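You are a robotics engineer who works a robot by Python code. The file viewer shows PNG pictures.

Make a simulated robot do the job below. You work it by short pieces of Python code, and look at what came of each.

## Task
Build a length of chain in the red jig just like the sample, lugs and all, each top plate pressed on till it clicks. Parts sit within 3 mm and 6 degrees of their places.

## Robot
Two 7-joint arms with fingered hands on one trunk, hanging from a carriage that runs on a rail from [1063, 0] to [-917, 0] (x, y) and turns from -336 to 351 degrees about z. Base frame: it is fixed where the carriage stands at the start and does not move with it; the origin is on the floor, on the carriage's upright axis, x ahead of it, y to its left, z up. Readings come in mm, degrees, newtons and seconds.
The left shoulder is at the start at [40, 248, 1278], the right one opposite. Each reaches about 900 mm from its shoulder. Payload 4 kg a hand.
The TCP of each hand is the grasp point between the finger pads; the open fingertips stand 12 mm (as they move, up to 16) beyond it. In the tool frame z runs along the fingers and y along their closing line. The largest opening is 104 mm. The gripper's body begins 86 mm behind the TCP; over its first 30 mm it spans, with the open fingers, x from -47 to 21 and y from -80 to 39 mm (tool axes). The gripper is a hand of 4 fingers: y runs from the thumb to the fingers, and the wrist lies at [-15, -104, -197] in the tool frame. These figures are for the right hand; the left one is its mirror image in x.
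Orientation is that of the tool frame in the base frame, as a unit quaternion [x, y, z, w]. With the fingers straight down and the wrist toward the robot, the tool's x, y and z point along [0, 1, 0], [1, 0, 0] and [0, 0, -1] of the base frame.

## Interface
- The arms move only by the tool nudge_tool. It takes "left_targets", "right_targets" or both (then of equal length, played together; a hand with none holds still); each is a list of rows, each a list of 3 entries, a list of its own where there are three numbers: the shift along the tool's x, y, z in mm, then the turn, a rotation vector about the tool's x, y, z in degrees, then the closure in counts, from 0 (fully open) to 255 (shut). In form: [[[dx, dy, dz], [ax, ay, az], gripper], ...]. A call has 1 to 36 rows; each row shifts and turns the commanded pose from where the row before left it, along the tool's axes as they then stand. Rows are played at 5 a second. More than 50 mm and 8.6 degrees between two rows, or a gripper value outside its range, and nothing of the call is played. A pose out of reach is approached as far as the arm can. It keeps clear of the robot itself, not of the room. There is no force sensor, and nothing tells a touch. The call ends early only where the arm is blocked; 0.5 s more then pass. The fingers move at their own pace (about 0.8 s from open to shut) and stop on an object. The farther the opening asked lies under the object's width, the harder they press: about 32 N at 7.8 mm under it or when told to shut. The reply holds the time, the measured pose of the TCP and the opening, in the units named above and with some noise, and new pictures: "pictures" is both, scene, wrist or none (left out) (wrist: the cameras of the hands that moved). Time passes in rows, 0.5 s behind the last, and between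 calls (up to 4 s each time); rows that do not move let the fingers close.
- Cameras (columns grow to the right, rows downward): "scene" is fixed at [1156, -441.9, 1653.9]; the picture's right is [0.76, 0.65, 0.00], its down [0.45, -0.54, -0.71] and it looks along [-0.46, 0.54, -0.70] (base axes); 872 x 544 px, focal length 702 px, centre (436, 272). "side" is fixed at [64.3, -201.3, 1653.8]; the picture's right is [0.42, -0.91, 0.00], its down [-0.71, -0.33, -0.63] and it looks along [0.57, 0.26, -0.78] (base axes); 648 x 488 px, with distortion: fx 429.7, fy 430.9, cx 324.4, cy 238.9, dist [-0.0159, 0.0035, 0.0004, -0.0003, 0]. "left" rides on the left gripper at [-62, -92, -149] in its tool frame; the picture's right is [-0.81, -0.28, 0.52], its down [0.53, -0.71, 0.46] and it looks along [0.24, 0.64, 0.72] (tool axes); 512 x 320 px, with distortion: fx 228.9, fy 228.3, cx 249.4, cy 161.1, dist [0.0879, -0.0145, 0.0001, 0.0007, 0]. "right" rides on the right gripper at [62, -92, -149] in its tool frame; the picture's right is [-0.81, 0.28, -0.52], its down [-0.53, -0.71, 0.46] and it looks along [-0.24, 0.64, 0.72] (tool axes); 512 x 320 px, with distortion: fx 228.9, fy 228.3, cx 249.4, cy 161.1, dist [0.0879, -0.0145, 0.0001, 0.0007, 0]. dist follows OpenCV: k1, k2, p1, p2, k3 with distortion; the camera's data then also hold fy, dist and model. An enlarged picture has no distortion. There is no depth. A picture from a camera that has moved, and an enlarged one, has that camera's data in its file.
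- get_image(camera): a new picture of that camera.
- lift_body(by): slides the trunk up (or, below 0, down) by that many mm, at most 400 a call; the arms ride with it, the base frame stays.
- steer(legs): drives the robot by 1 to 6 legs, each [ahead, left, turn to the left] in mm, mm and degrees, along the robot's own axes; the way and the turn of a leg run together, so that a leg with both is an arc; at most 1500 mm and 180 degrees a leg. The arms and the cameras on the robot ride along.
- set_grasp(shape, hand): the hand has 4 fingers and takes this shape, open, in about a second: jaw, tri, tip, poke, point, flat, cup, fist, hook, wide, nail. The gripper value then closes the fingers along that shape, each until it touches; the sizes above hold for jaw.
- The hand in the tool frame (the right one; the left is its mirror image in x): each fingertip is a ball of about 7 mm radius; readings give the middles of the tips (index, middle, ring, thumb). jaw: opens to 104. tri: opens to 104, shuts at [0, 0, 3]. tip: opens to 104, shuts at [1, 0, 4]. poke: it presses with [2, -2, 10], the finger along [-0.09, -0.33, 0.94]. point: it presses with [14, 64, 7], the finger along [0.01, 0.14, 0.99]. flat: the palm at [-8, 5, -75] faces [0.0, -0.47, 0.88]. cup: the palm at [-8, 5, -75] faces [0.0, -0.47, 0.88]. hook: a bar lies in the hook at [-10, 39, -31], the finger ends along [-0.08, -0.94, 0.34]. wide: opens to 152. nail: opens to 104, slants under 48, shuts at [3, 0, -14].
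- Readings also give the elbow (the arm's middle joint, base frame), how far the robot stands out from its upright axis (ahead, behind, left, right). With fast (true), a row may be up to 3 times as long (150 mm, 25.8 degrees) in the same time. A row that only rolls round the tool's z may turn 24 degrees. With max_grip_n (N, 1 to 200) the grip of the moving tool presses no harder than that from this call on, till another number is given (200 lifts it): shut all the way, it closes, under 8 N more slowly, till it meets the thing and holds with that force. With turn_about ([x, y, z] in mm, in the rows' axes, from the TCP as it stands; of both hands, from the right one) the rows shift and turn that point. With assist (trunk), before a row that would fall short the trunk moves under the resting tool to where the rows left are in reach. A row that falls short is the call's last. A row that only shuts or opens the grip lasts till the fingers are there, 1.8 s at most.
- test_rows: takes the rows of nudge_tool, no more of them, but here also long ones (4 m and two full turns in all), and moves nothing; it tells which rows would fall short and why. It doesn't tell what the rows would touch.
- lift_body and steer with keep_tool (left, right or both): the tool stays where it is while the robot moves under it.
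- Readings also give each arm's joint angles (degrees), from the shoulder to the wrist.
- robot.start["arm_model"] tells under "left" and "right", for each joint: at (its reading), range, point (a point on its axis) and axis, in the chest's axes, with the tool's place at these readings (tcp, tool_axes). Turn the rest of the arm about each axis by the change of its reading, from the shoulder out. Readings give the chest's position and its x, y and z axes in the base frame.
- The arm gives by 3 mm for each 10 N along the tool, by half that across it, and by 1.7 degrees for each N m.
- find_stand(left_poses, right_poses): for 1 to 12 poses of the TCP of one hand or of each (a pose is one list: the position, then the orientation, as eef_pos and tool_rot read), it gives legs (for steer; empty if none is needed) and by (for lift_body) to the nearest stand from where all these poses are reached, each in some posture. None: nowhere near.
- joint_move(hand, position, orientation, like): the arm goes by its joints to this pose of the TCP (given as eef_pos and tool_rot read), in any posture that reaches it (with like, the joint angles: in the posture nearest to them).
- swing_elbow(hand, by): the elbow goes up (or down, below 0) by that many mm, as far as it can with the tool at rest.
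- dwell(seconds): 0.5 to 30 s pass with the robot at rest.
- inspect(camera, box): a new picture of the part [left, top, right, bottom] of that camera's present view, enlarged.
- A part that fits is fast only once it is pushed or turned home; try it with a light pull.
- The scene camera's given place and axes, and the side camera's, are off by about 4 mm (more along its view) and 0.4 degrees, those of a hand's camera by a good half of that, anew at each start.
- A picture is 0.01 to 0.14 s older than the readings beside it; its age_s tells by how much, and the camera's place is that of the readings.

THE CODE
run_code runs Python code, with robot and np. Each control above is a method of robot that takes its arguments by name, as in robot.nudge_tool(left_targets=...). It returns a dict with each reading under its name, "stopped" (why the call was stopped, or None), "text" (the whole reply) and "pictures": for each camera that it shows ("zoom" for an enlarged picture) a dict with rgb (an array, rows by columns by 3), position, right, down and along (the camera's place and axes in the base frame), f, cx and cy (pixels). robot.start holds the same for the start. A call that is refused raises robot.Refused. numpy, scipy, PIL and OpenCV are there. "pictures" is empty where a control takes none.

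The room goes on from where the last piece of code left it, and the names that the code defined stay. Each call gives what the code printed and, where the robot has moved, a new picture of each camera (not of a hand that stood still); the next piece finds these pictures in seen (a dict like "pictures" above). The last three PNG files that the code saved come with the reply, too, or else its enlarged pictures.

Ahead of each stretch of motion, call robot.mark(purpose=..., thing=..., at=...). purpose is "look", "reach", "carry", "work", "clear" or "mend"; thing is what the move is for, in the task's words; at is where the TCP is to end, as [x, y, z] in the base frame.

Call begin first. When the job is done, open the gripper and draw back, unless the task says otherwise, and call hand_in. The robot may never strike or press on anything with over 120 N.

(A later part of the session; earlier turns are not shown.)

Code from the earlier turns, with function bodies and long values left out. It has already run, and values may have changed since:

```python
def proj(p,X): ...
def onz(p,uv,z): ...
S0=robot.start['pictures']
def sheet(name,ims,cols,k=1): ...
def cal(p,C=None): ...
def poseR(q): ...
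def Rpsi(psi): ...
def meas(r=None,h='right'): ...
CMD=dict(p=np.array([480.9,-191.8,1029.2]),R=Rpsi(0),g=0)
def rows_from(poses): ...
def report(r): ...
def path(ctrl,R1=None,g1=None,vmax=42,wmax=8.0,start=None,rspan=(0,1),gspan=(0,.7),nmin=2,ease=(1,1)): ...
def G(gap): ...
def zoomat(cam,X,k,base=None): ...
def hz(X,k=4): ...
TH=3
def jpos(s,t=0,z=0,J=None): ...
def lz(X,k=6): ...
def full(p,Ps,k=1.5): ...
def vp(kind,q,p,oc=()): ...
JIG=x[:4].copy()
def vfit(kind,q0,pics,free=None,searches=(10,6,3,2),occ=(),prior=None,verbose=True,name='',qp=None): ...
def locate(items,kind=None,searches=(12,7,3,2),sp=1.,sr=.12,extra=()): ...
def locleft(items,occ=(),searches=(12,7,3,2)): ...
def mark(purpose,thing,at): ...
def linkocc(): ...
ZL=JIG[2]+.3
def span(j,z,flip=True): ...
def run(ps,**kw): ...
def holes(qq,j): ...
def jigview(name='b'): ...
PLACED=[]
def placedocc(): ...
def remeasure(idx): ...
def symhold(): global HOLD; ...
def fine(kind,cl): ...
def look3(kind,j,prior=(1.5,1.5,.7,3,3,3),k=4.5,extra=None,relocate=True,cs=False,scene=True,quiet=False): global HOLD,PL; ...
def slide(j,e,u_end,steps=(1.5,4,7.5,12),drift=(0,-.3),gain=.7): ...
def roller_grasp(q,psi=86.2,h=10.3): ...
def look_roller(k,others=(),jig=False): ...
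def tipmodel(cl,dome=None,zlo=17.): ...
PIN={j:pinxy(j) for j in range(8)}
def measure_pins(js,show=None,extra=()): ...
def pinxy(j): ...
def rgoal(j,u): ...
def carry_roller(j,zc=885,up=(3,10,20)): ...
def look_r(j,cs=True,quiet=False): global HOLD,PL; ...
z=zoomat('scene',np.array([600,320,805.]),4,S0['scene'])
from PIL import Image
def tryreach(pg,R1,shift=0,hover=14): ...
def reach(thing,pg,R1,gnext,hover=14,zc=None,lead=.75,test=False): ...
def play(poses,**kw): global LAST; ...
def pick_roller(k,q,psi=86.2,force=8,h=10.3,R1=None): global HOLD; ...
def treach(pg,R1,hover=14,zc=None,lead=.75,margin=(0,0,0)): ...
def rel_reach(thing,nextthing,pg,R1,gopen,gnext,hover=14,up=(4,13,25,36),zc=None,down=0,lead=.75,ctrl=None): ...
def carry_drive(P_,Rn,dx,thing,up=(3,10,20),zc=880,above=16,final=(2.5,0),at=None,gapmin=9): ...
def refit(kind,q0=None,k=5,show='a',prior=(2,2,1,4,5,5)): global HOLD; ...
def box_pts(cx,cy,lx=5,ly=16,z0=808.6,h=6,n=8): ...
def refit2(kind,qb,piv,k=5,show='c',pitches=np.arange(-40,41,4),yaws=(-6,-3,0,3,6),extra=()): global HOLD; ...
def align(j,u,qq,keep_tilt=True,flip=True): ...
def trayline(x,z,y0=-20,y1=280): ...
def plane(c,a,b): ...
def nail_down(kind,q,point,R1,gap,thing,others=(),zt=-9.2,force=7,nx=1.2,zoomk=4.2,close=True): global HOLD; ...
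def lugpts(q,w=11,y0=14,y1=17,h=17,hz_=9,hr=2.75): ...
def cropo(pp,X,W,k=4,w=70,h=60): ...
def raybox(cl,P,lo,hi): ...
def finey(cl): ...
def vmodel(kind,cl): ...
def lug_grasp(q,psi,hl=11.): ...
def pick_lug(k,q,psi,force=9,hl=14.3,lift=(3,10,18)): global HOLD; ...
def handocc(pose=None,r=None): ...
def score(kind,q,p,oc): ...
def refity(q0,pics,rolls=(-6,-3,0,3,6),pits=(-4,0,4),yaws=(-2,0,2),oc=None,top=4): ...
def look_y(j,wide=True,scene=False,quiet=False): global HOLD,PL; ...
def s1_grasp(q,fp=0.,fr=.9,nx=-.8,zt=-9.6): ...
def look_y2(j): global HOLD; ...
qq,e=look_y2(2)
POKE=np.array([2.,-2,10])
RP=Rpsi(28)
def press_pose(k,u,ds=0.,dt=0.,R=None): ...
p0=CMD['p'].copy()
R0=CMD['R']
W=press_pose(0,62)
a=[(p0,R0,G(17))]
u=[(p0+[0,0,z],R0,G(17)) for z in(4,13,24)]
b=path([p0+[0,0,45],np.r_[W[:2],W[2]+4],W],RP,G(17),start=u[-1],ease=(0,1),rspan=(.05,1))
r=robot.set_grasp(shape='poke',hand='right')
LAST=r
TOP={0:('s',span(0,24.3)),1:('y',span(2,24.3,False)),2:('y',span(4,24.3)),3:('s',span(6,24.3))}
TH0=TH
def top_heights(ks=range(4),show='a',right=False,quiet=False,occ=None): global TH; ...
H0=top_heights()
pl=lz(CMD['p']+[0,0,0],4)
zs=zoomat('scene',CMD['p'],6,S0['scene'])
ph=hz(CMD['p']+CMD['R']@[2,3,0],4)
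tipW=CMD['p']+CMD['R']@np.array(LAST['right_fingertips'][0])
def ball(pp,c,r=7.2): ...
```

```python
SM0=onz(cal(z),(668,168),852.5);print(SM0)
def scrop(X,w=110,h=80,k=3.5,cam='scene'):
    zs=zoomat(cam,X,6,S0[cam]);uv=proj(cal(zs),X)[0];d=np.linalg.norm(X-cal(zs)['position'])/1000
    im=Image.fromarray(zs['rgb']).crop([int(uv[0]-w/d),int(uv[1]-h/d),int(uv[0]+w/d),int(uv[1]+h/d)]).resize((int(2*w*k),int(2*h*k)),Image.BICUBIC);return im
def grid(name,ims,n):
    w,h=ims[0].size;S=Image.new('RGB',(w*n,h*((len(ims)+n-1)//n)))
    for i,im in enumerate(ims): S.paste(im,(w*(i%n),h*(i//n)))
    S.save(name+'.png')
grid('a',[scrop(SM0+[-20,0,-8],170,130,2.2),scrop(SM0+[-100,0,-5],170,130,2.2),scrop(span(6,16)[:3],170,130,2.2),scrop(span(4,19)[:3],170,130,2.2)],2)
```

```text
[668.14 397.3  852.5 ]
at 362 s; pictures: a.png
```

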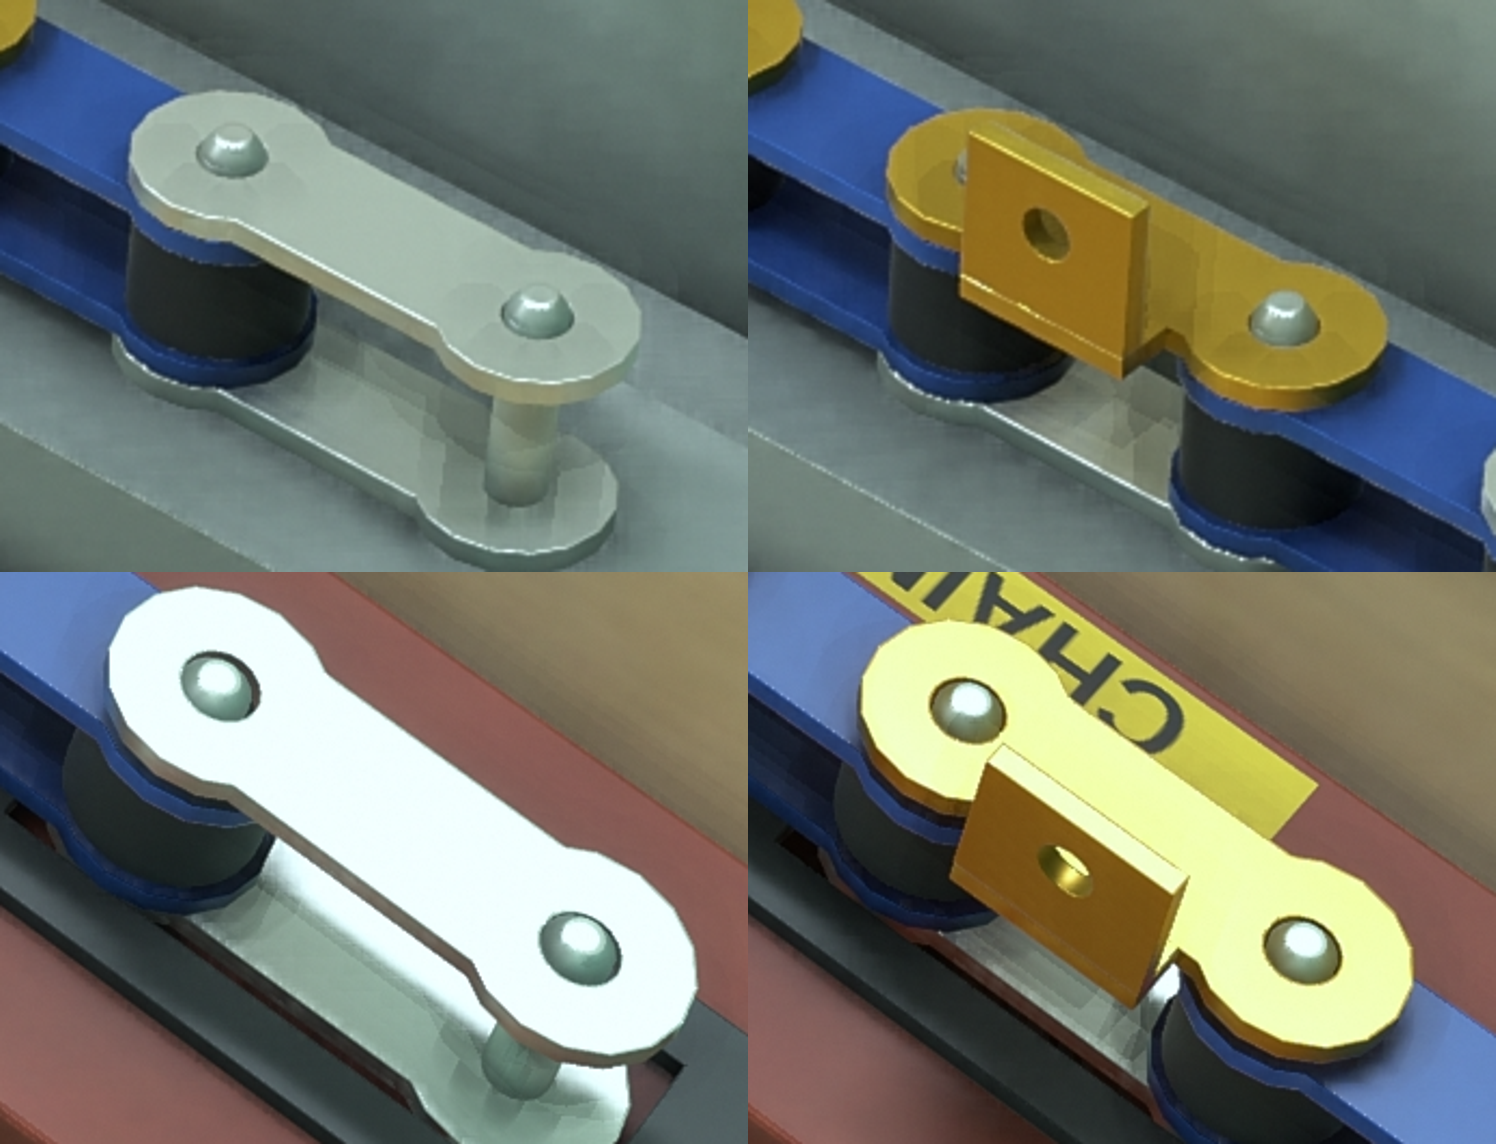

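```python
POKE=np.array([2.4,6.,12.3])
CMD['p']=(CMD['p']+meas()[0])/2
def handocc(pose=None,r=None):
    P,R=pose or (CMD['p'],CMD['R']);r=r or LAST
    I=np.array(r['right_fingertips'][0]);Tt=np.array(r['right_fingertips'][3])
    caps=[(I,I+[1.5,6,-18],8.5),(I+[1.5,6,-18],[5,30,-35],10),(Tt,[5,-22,-32],10),([5,-22,-32],[0,-40,-55],13),([-1,-43,-55],[-3,-38,-85],21),([-11,5,-22],[-9,-4,-41],9),([-11,5,-22],[-11,33,-27],9),([-27,0,-33],[-27,28,-33],9.5),([-27,0,-33],[-25,-7,-52],9),([-27,28,-33],[-27,25,-75],10),([-10,-20,-100],[-10,30,-80],30),([-15,-104,-197],[-10,-30,-110],42)]
    return [(P+R@np.array(a,float),P+R@np.array(b,float),rr) for a,b,rr in caps]
locate([('J',JIG,hz(jpos(-160),3)),('J',JIG,hz(jpos(-130,0),3.5))],extra=linkocc()+placedocc(),sp=1.5)
for k in range(4): PIN[2*k][:2]=(H0[k][:3]-poseR(JIG)@[20,0,0])[:2]*0+PIN[2*k][:2]
C0=press_pose(0,24.3);mark('work','top plate',C0-[0,0,8])
r=run(path([np.r_[C0[:2],C0[2]+22],C0+[0,0,4]],RP,0,vmax=16)+[(C0+[0,0,1.2],RP,0)],max_grip_n=200)
def look_press(k,show='a'):
    print('tips',LAST['right_fingertips'][0],'reading-cmd',meas()[0]-CMD['p'])
    tipW=meas()[0]+meas()[1]@np.array(LAST['right_fingertips'][0]);c=span(2*k,24.3)[:3]
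    print('tip centre - plate centre (s,t,z)',(tipW-c)@poseR(JIG))
    pl=lz(c,6);ph=hz(c,4.5)
    ims=[Image.fromarray(pl['rgb']).resize((640,400)),Image.fromarray(ph['rgb']).resize((640,400)),scrop(c,160,100,2)]
    grid(show,ims,3)
look_press(0)
```

```text
true-cmd [ 0.81 -0.13 -0.54 -0.   -0.01 -0.04] good 172/172 sd [0.07 0.05 0.19] | reading-true [-0.96  0.29  0.7 ]
t 363.4 stop None | tcp [852.9  97.9 855.7] psi 27.74 | err [-1.72 -0.17  1.1 ] [ 0.02 -0.41 -0.26] | gap 0.0 tips [1.7, -1.5, 3.1] [6.0, -2.5, -41.1]
   q [33.4, 14.8, -73.5, 105.9, 8.1, -75.9, 50.7] elbow [674.7, -300.7, 1014.2] base [452.4, -3.5, 0.1] chest [449.8, 1.5, 1278.2]
tips [1.7, -1.5, 3.1] reading-cmd [-1.72 -0.17  1.1 ]
tip centre - plate centre (s,t,z) [-7.69 -4.82 11.49]
at 363 s; pictures: scene, right, side, a.png
```

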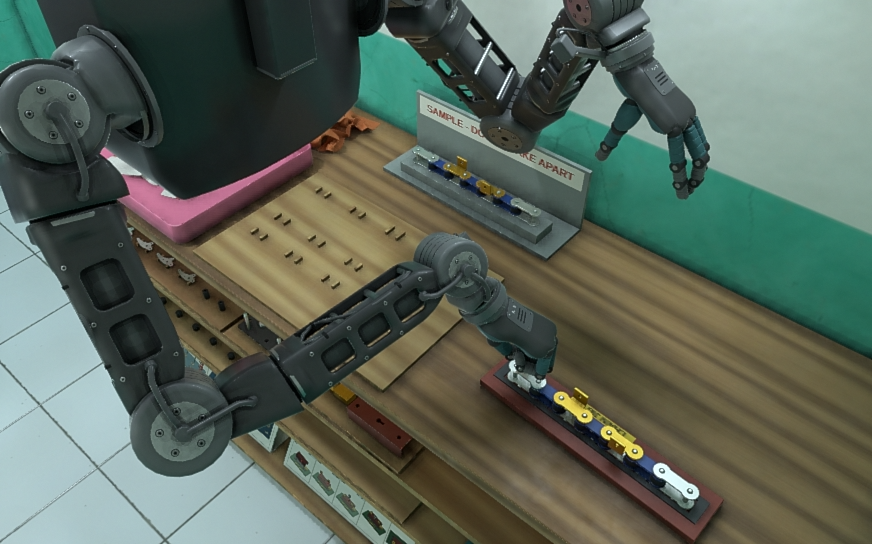

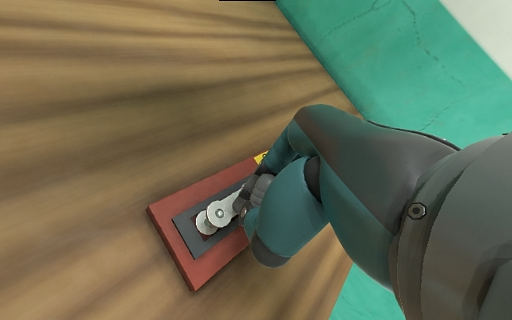

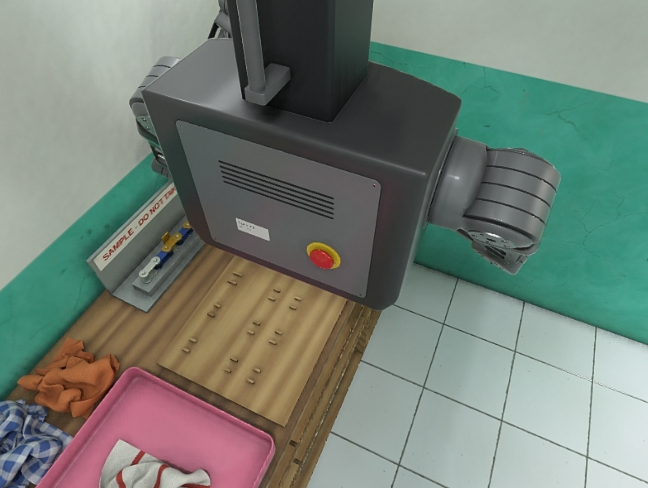

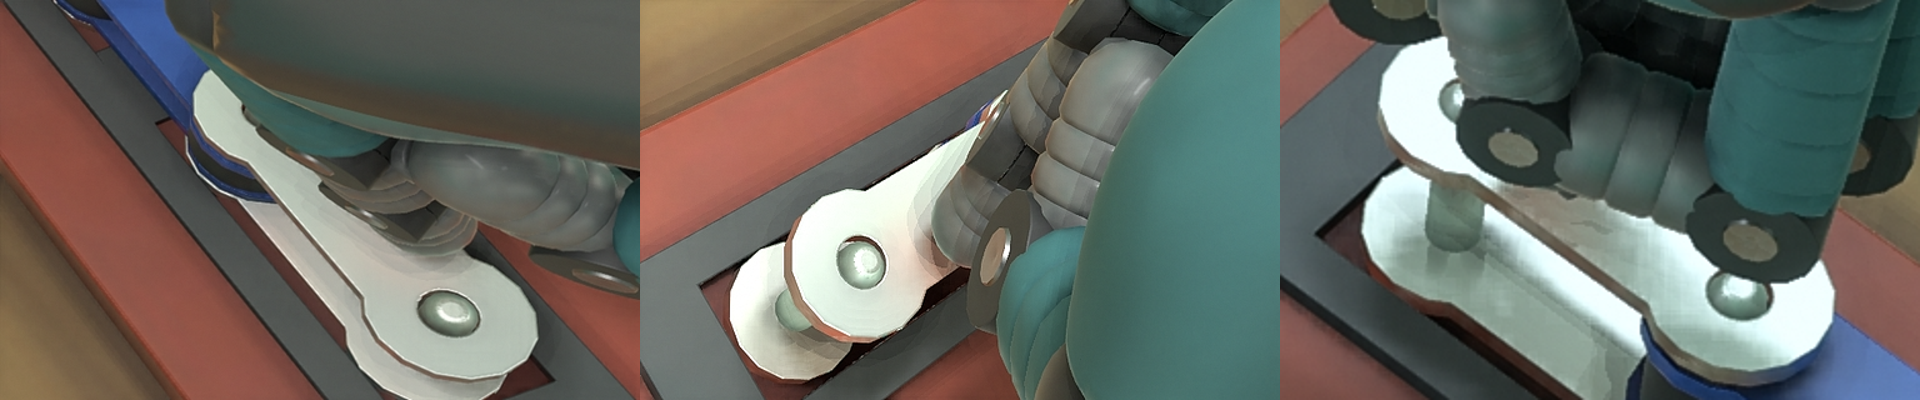

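```python
POKE=np.array([2.,-1.6,10.3])
locate([('J',JIG,hz(jpos(-160),3)),('J',JIG,hz(jpos(-130,0),3.5))],extra=linkocc()+placedocc(),sp=1.5)
tipW=CMD['p']+CMD['R']@np.array([2,-1.6,3.1]);c=span(0,24.3)[:3];pl=lz(c,6);ph=hz(c,4.5)
sheet('b',[full(pl,[ball(pl,tipW)],1.25),full(ph,[ball(ph,tipW)],1.25)],2)
C0=press_pose(0,24.3,dt=.6);print(C0-CMD['p']);CMD['R']=RP
r=run([(C0*[1,1,0]*.7+CMD['p']*[.3,.3,0]+[0,0,C0[2]+2.8],RP,0),(C0+[0,0,1.5],RP,0),(C0+[0,0,-.5],RP,0),(C0+[0,0,-2.5],RP,0),(C0+[0,0,-4],RP,0)])
look_press(0)
def one_height(k):
    global TH
    TH=2.5;kd,q0=TOP[k];oc=handocc(meas())+[(pinxy(i)+[0,0,22],pinxy(i)+[0,0,23.5],4.) for i in(2*k,2*k+1)]
    zs=zoomat('scene',q0[:3],6,S0['scene']);pl=lz(q0[:3],6)
    q=vfit(kd,H0[k]-[0,0,.5,0,0,0],[zs,pl],occ=oc,prior=(.5,.5,2,1,2,2),searches=(6,4,3,2));TH=TH0
    d=[(q[:3]+poseR(q)@[x,0,0]-H0[k][:3]-poseR(H0[k])@[x,0,0])[2] for x in(-20,20)];print('link',k,'moved',(q-H0[k])[:3],'at the pins dz',np.round(d,2),'roll',round(q[4],1));return q
one_height(0)
```

```text
true-cmd [-0.44  0.42  0.32  0.    0.   -0.02] good 152/152 sd [0.07 0.03 0.17] | reading-true [-1.28 -0.59  0.79]
[ 7.    4.1  -3.52]
t 364.8 stop None | tcp [862.2 103.4 849.8] psi 27.90 | err [1.01 0.81 2.4 ] [ 0.06 -0.57 -0.1 ] | gap 0.0 tips [3.6, -1.7, 1.7] [6.0, -2.5, -41.1]
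   q [34.4, 14.1, -74.0, 103.5, 8.5, -74.3, 51.0] elbow [677.1, -297.3, 1016.0] base [452.4, -3.5, 0.1] chest [450.2, 1.4, 1278.1]
tips [3.6, -1.7, 1.7] reading-cmd [1.01 0.81 2.4 ]
tip centre - plate centre (s,t,z) [0.05 2.79 6.98]
s [858.13 104.39 838.21 176.46   1.96  -0.56] good ['123/133', '15/30'] sd [0.05 0.06 0.1  0.16 0.54 0.22]
link 0 moved [-0.45  0.23 -2.33] at the pins dz [-2.5  -2.16] roll 2.0
at 365 s; pictures: scene, right, side, b.png, a.png
```

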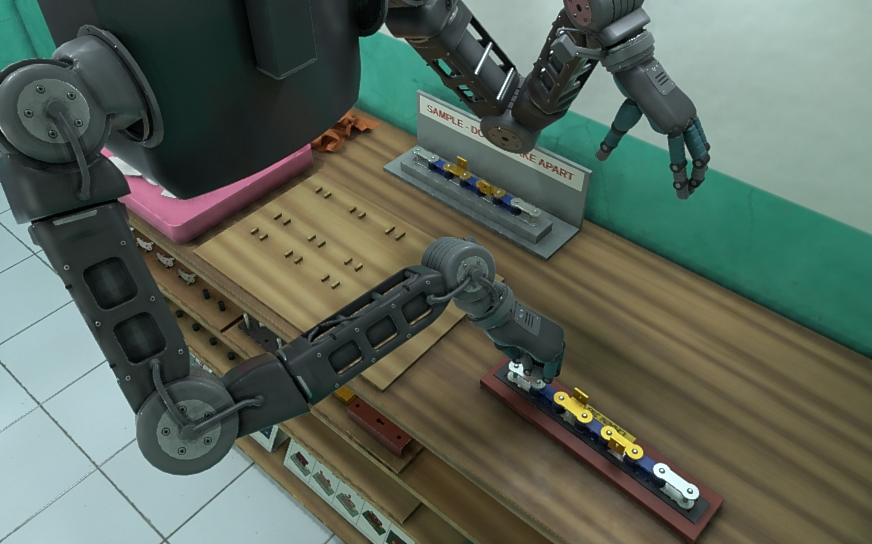

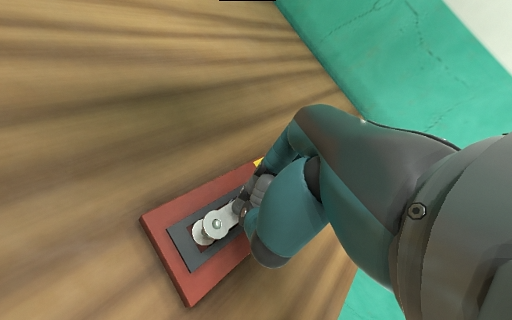

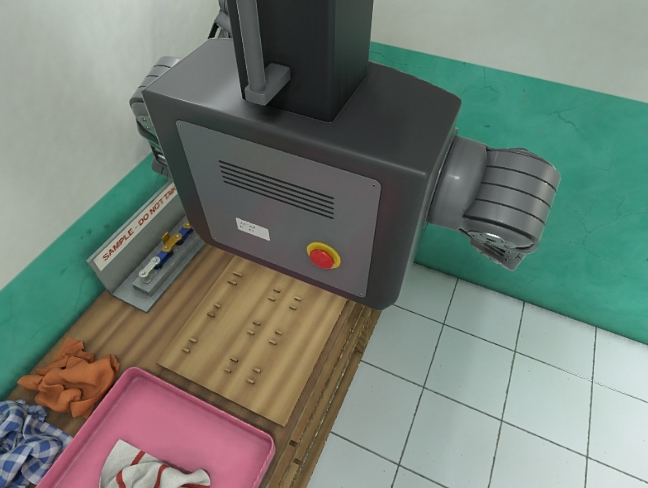

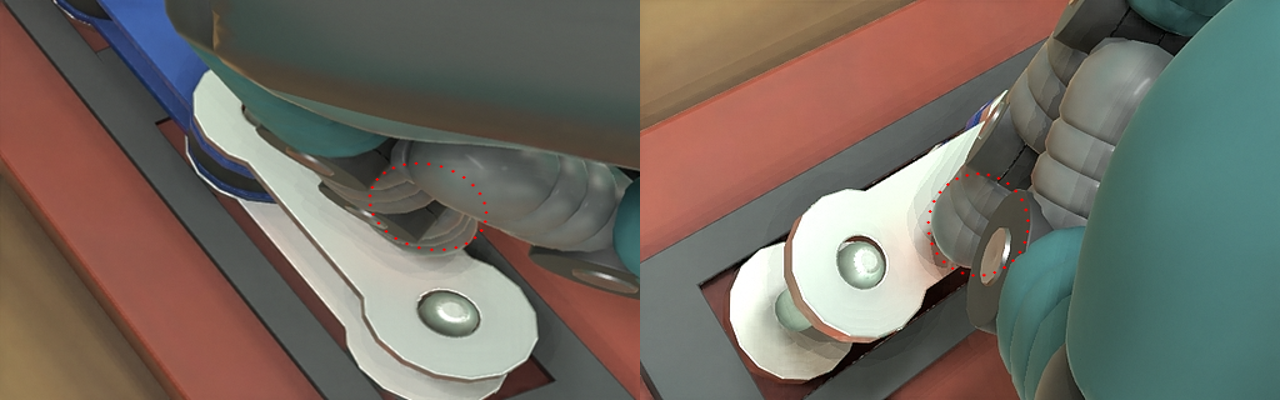

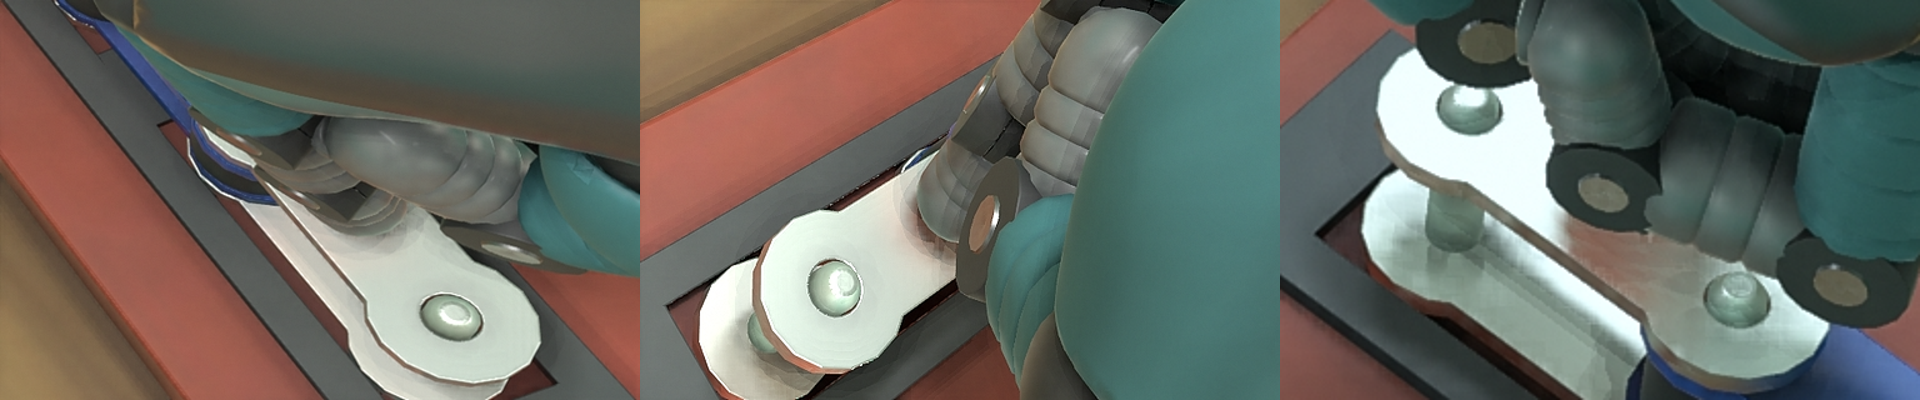

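```python
qa=one_height(0)
r=run([(C0+[0,0,-6],RP,0),(C0+[0,0,-8],RP,0)])
look_press(0);qb_=one_height(0)
```

```text
s [858.13 104.39 838.2  176.47   2.02  -0.58] good ['124/134', '15/30'] sd [0.05 0.06 0.1  0.16 0.54 0.22]
link 0 moved [-0.45  0.23 -2.34] at the pins dz [-2.51 -2.16] roll 2.0
t 365.6 stop None | tcp [862.7 103.7 849.8] psi 27.99 | err [1.51 1.11 6.4 ] [ 0.35 -0.75 -0.01] | gap 0.0 tips [3.1, -2.9, 2.4] [6.0, -2.5, -41.1]
   q [34.3, 14.2, -73.9, 103.6, 8.4, -73.9, 51.0] elbow [674.9, -296.8, 1017.4] base [452.4, -3.5, 0.1] chest [450.4, 0.3, 1278.7]
tips [3.1, -2.9, 2.4] reading-cmd [1.51 1.11 6.4 ]
tip centre - plate centre (s,t,z) [-0.21  2.07  6.26]
s [858.29 104.12 838.66 176.54   2.13  -0.72] good ['123/137', '15/30'] sd [0.04 0.06 0.09 0.16 0.52 0.2 ]
link 0 moved [-0.29 -0.04 -1.88] at the pins dz [-2.11 -1.66] roll 2.1
at 366 s; pictures: scene, side, a.png
```

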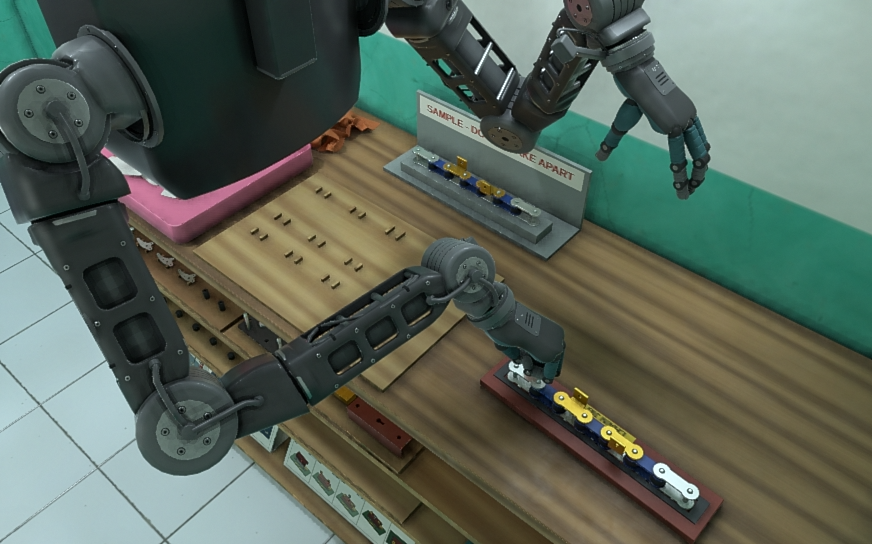

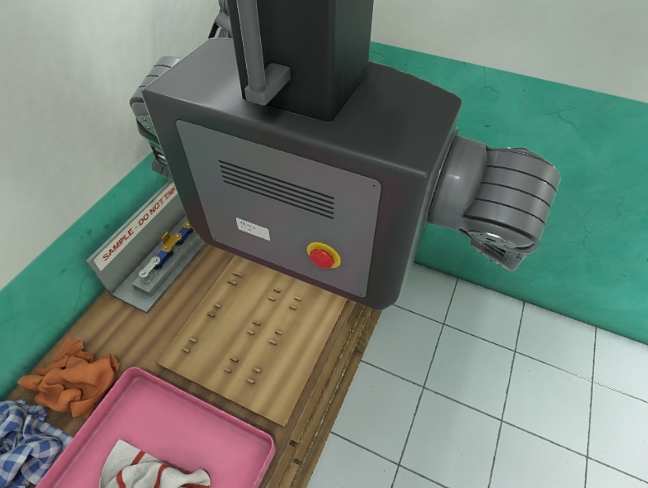

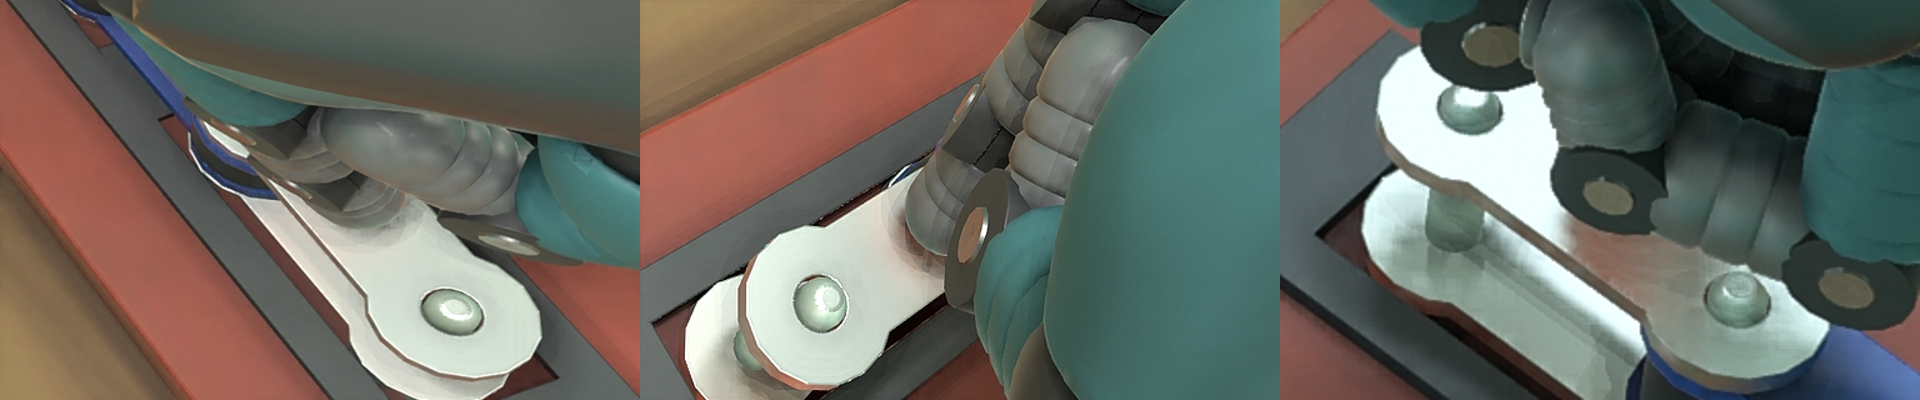

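```python
import inspect as _i
A1=press_pose(1,48,dt=-1.5)
mark('work','top plate',press_pose(1,24.3-8,dt=-1.5))
p0=CMD['p']
ps=path([p0+[0,0,45],press_pose(0,68,ds=10),press_pose(1,68,ds=-12,dt=-1.5),A1],vmax=30)
for P,R,g in ps:
    tip=P+R@POKE;print(np.round((tip-JIG[:3])@poseR(JIG),1))
run(ps)
q=one_height(0)
look_press(1)
```

```text
[-119.7    0.8   26.6]
[-115.8    0.6   46.1]
[-93.8  -0.1  62.2]
[-65.4  -1.   61.8]
[-46.7  -1.4  55.1]
[-39.6  -1.5  48.3]
t 367.3 stop None | tcp [939.7  93.9 875.2] psi 27.90 | err [-1.55 -1.08  0.1 ] [-0.18 -0.29 -0.1 ] | gap 0.0 tips [2.2, 1.0, 3.1] [6.0, -2.5, -41.1]
   q [40.9, 12.4, -68.6, 94.8, 17.4, -70.8, 43.7] elbow [714.3, -291.9, 1041.8] base [452.4, -3.5, 0.1] chest [448.5, 1.5, 1277.4]
s [859.59 104.05 838.86 176.1   -0.17   0.07] good ['122/165', '176/196'] sd [0.03 0.01 0.03 0.05 0.2  0.12]
link 0 moved [ 1.01 -0.11 -1.68] at the pins dz [-1.63 -1.73] roll -0.2
tips [2.2, 1.0, 3.1] reading-cmd [-1.55 -1.08  0.1 ]
tip centre - plate centre (s,t,z) [ 0.65 -1.15 31.  ]
at 367 s; pictures: scene, right, side, a.png
```

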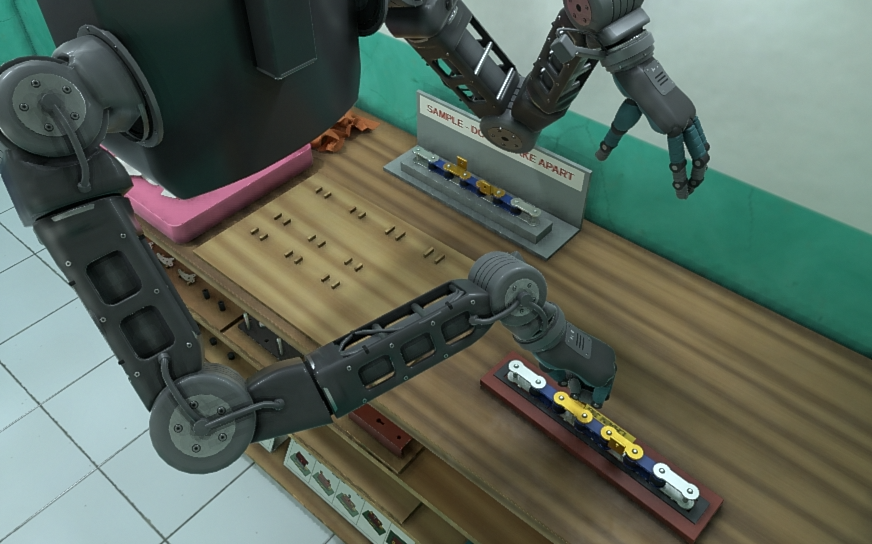

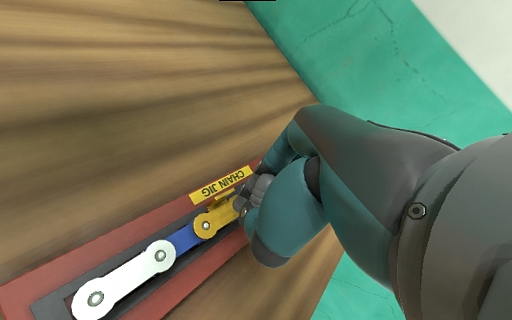

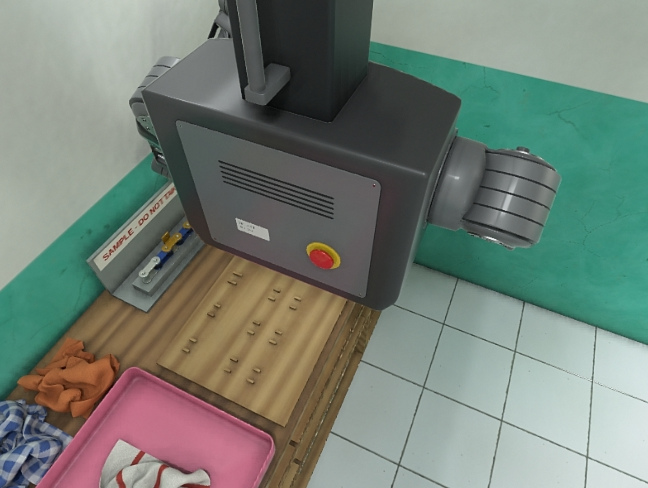

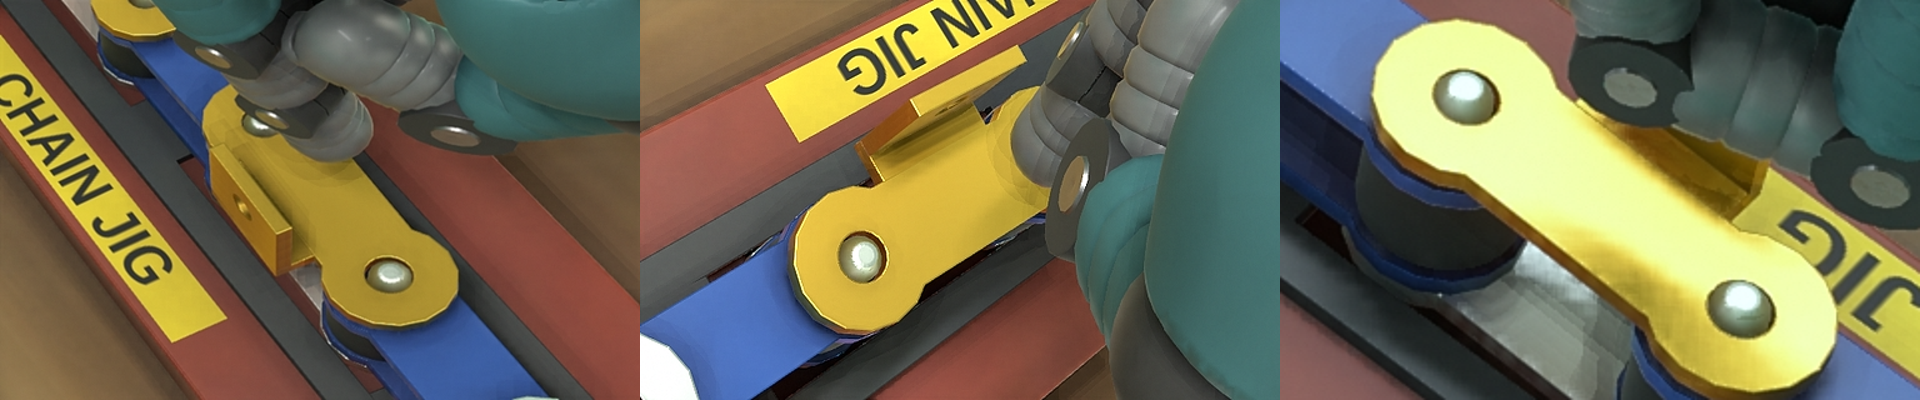

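```python
c0=pinxy(0)+[0,0,23];c1=pinxy(1)+[0,0,23]
ims=[scrop(c0,70,55,4.5),scrop(c1,70,55,4.5),scrop(np.array(SM0),70,55,4.5)]
ph=hz(c0,6);pl=lz(c0,6);ph1=hz(c1,6)
ims+=[Image.fromarray(p['rgb']).crop((50,0,462,320)).resize((630,495),Image.BICUBIC) for p in(ph,ph1,pl)]
grid('a',ims,3)
print(SM0)
```

```text
[668.14 397.3  852.5 ]
at 367 s; pictures: a.png
```

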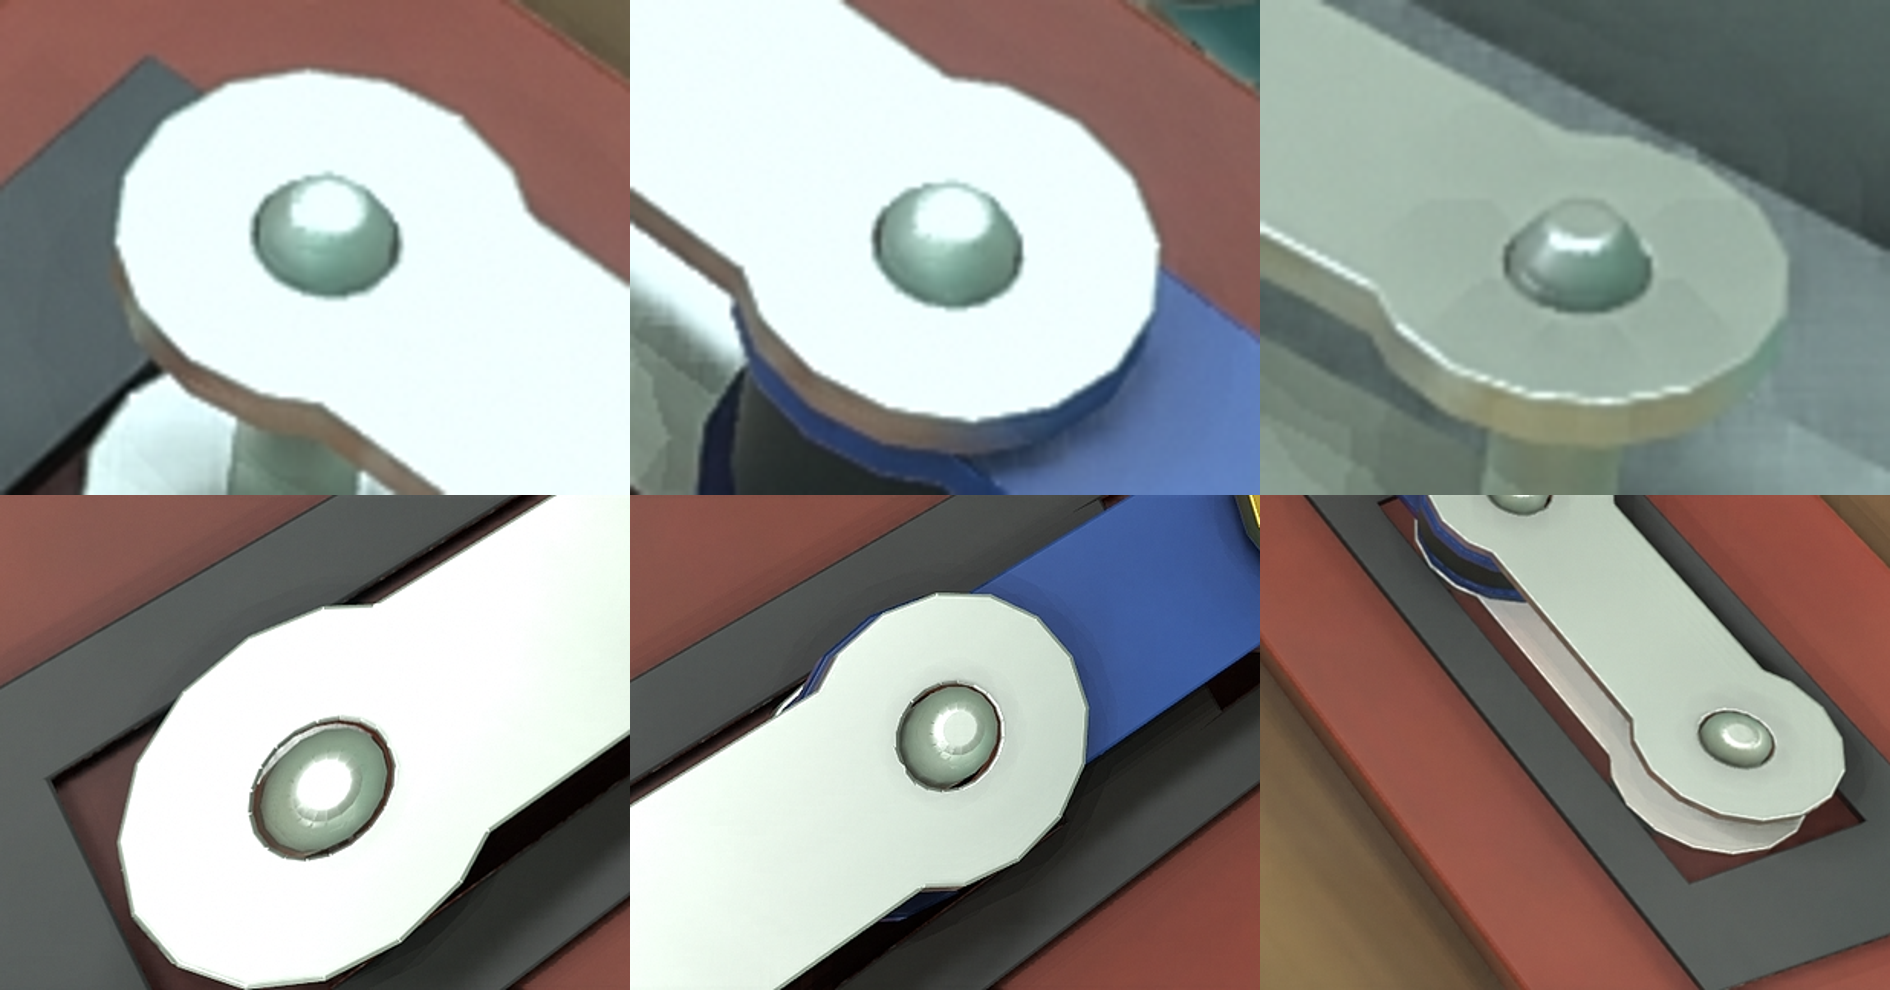

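```python
print(LAST['right_fingertips'])
assert all(t[2]<-20 for t in LAST['right_fingertips'][1:])
def stroke(k,dt,depth=8,ds=0.):
    return [(press_pose(k,u,ds,dt),RP,0) for u in (25.5,22.5,19.3,24.3-depth,24.3-depth)]
ps=[(press_pose(1,u,0,-1.5),RP,0) for u in (41,31)]+stroke(1,-1.5)
run(ps)
look_press(1)
q=one_height(1)
```

```text
[[2.2, 1.0, 3.1], [-8.6, -4.3, -46.7], [-25.1, -6.9, -54.5], [6.0, -2.5, -41.1]]
t 368.7 stop None | tcp [943.1  97.1 850.5] psi 28.15 | err [1.85 2.12 7.1 ] [ 0.35 -0.75  0.15] | gap 0.0 tips [2.7, -1.9, 2.0] [6.0, -2.5, -41.1]
   q [39.3, 11.8, -69.3, 91.6, 15.4, -67.0, 43.8] elbow [705.9, -287.4, 1033.0] base [447.2, 0.6, 0.2] chest [450.2, 0.6, 1279.2]
tips [2.7, -1.9, 2.0] reading-cmd [1.85 2.12 7.1 ]
tip centre - plate centre (s,t,z) [1.1  1.18 7.38]
y [938.43  98.02 839.2   -5.71   0.06   0.05] good ['111/138', '121/138'] sd [0.04 0.03 0.04 0.08 0.11 0.16]
link 1 moved [-0.43 -0.03 -0.87] at the pins dz [-0.95 -0.79] roll 0.1
at 369 s; pictures: scene, right, side, a.png
```

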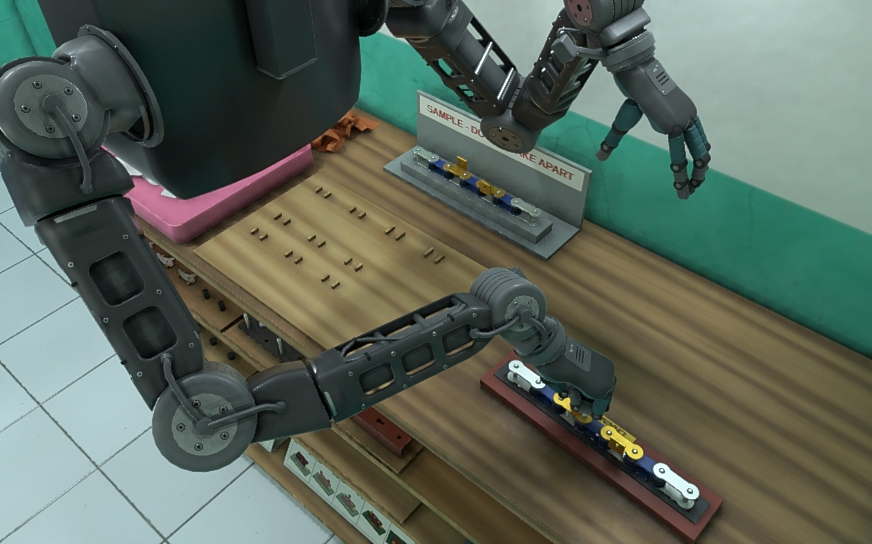

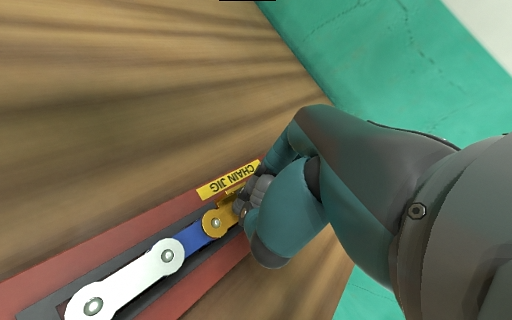

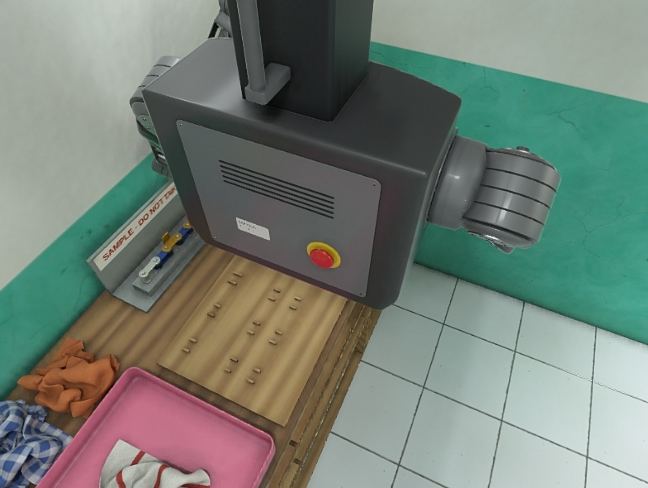

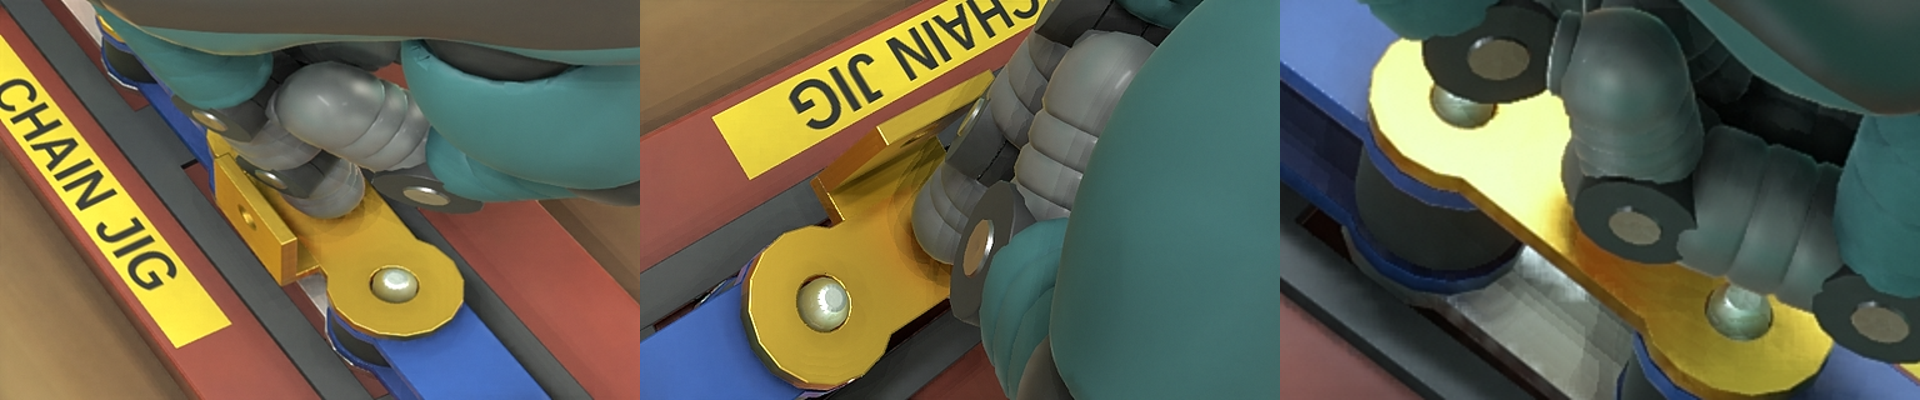

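```python
c2=pinxy(2)+[0,0,23];c3=pinxy(3)+[0,0,23]
ims=[scrop(c2,70,55,4.5),scrop(c3,70,55,4.5),scrop(c1,70,55,4.5)]
ims+=[Image.fromarray(p['rgb']).crop((50,0,462,320)).resize((630,495),Image.BICUBIC) for p in(hz(c2,6),lz(c2,6),lz(c1,6))]
grid('a',ims,3)
def scene_h(k):
    global TH
    TH=2.5;kd,q0=TOP[k];oc=handocc(meas())+[(pinxy(i)+[0,0,22],pinxy(i)+[0,0,23.5],4.) for i in(2*k,2*k+1)]
    zs=zoomat('scene',q0[:3],6,S0['scene'])
    q=vfit(kd,H0[k]-[0,0,.5,0,0,0],[zs],occ=oc,prior=(.02,.02,3,.3,2,2),searches=(6,4,3,2));TH=TH0
    print(k,np.round(q-H0[k],2));return q
for k in range(4): scene_h(k)
```

```text
s [858.57 104.16 838.71 176.58   0.1   -0.87] good ['126/136'] sd [0.01 0.01 0.06 0.13 0.45 0.21]
0 [-0.01 -0.   -1.83  0.2   0.53 -0.79]
y [938.86  98.05 838.96  -6.05  -1.44  -0.35] good ['115/136'] sd [0.01 0.01 0.07 0.14 0.52 0.21]
1 [-0.01 -0.   -1.11 -0.08 -1.19 -0.63]
y [1017.82   92.72  839.91  176.4     0.07   -0.12] good ['156/192'] sd [0.01 0.01 0.03 0.07 0.08 0.09]
2 [ 0.01  0.    0.07  0.09  0.42 -0.3 ]
s [1098.06   87.46  840.14  175.64   -0.72   -0.04] good ['186/207'] sd [0.01 0.01 0.03 0.14 0.15 0.21]
3 [ 0.01  0.    0.01 -0.02 -0.15  0.05]
at 369 s; pictures: a.png
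```

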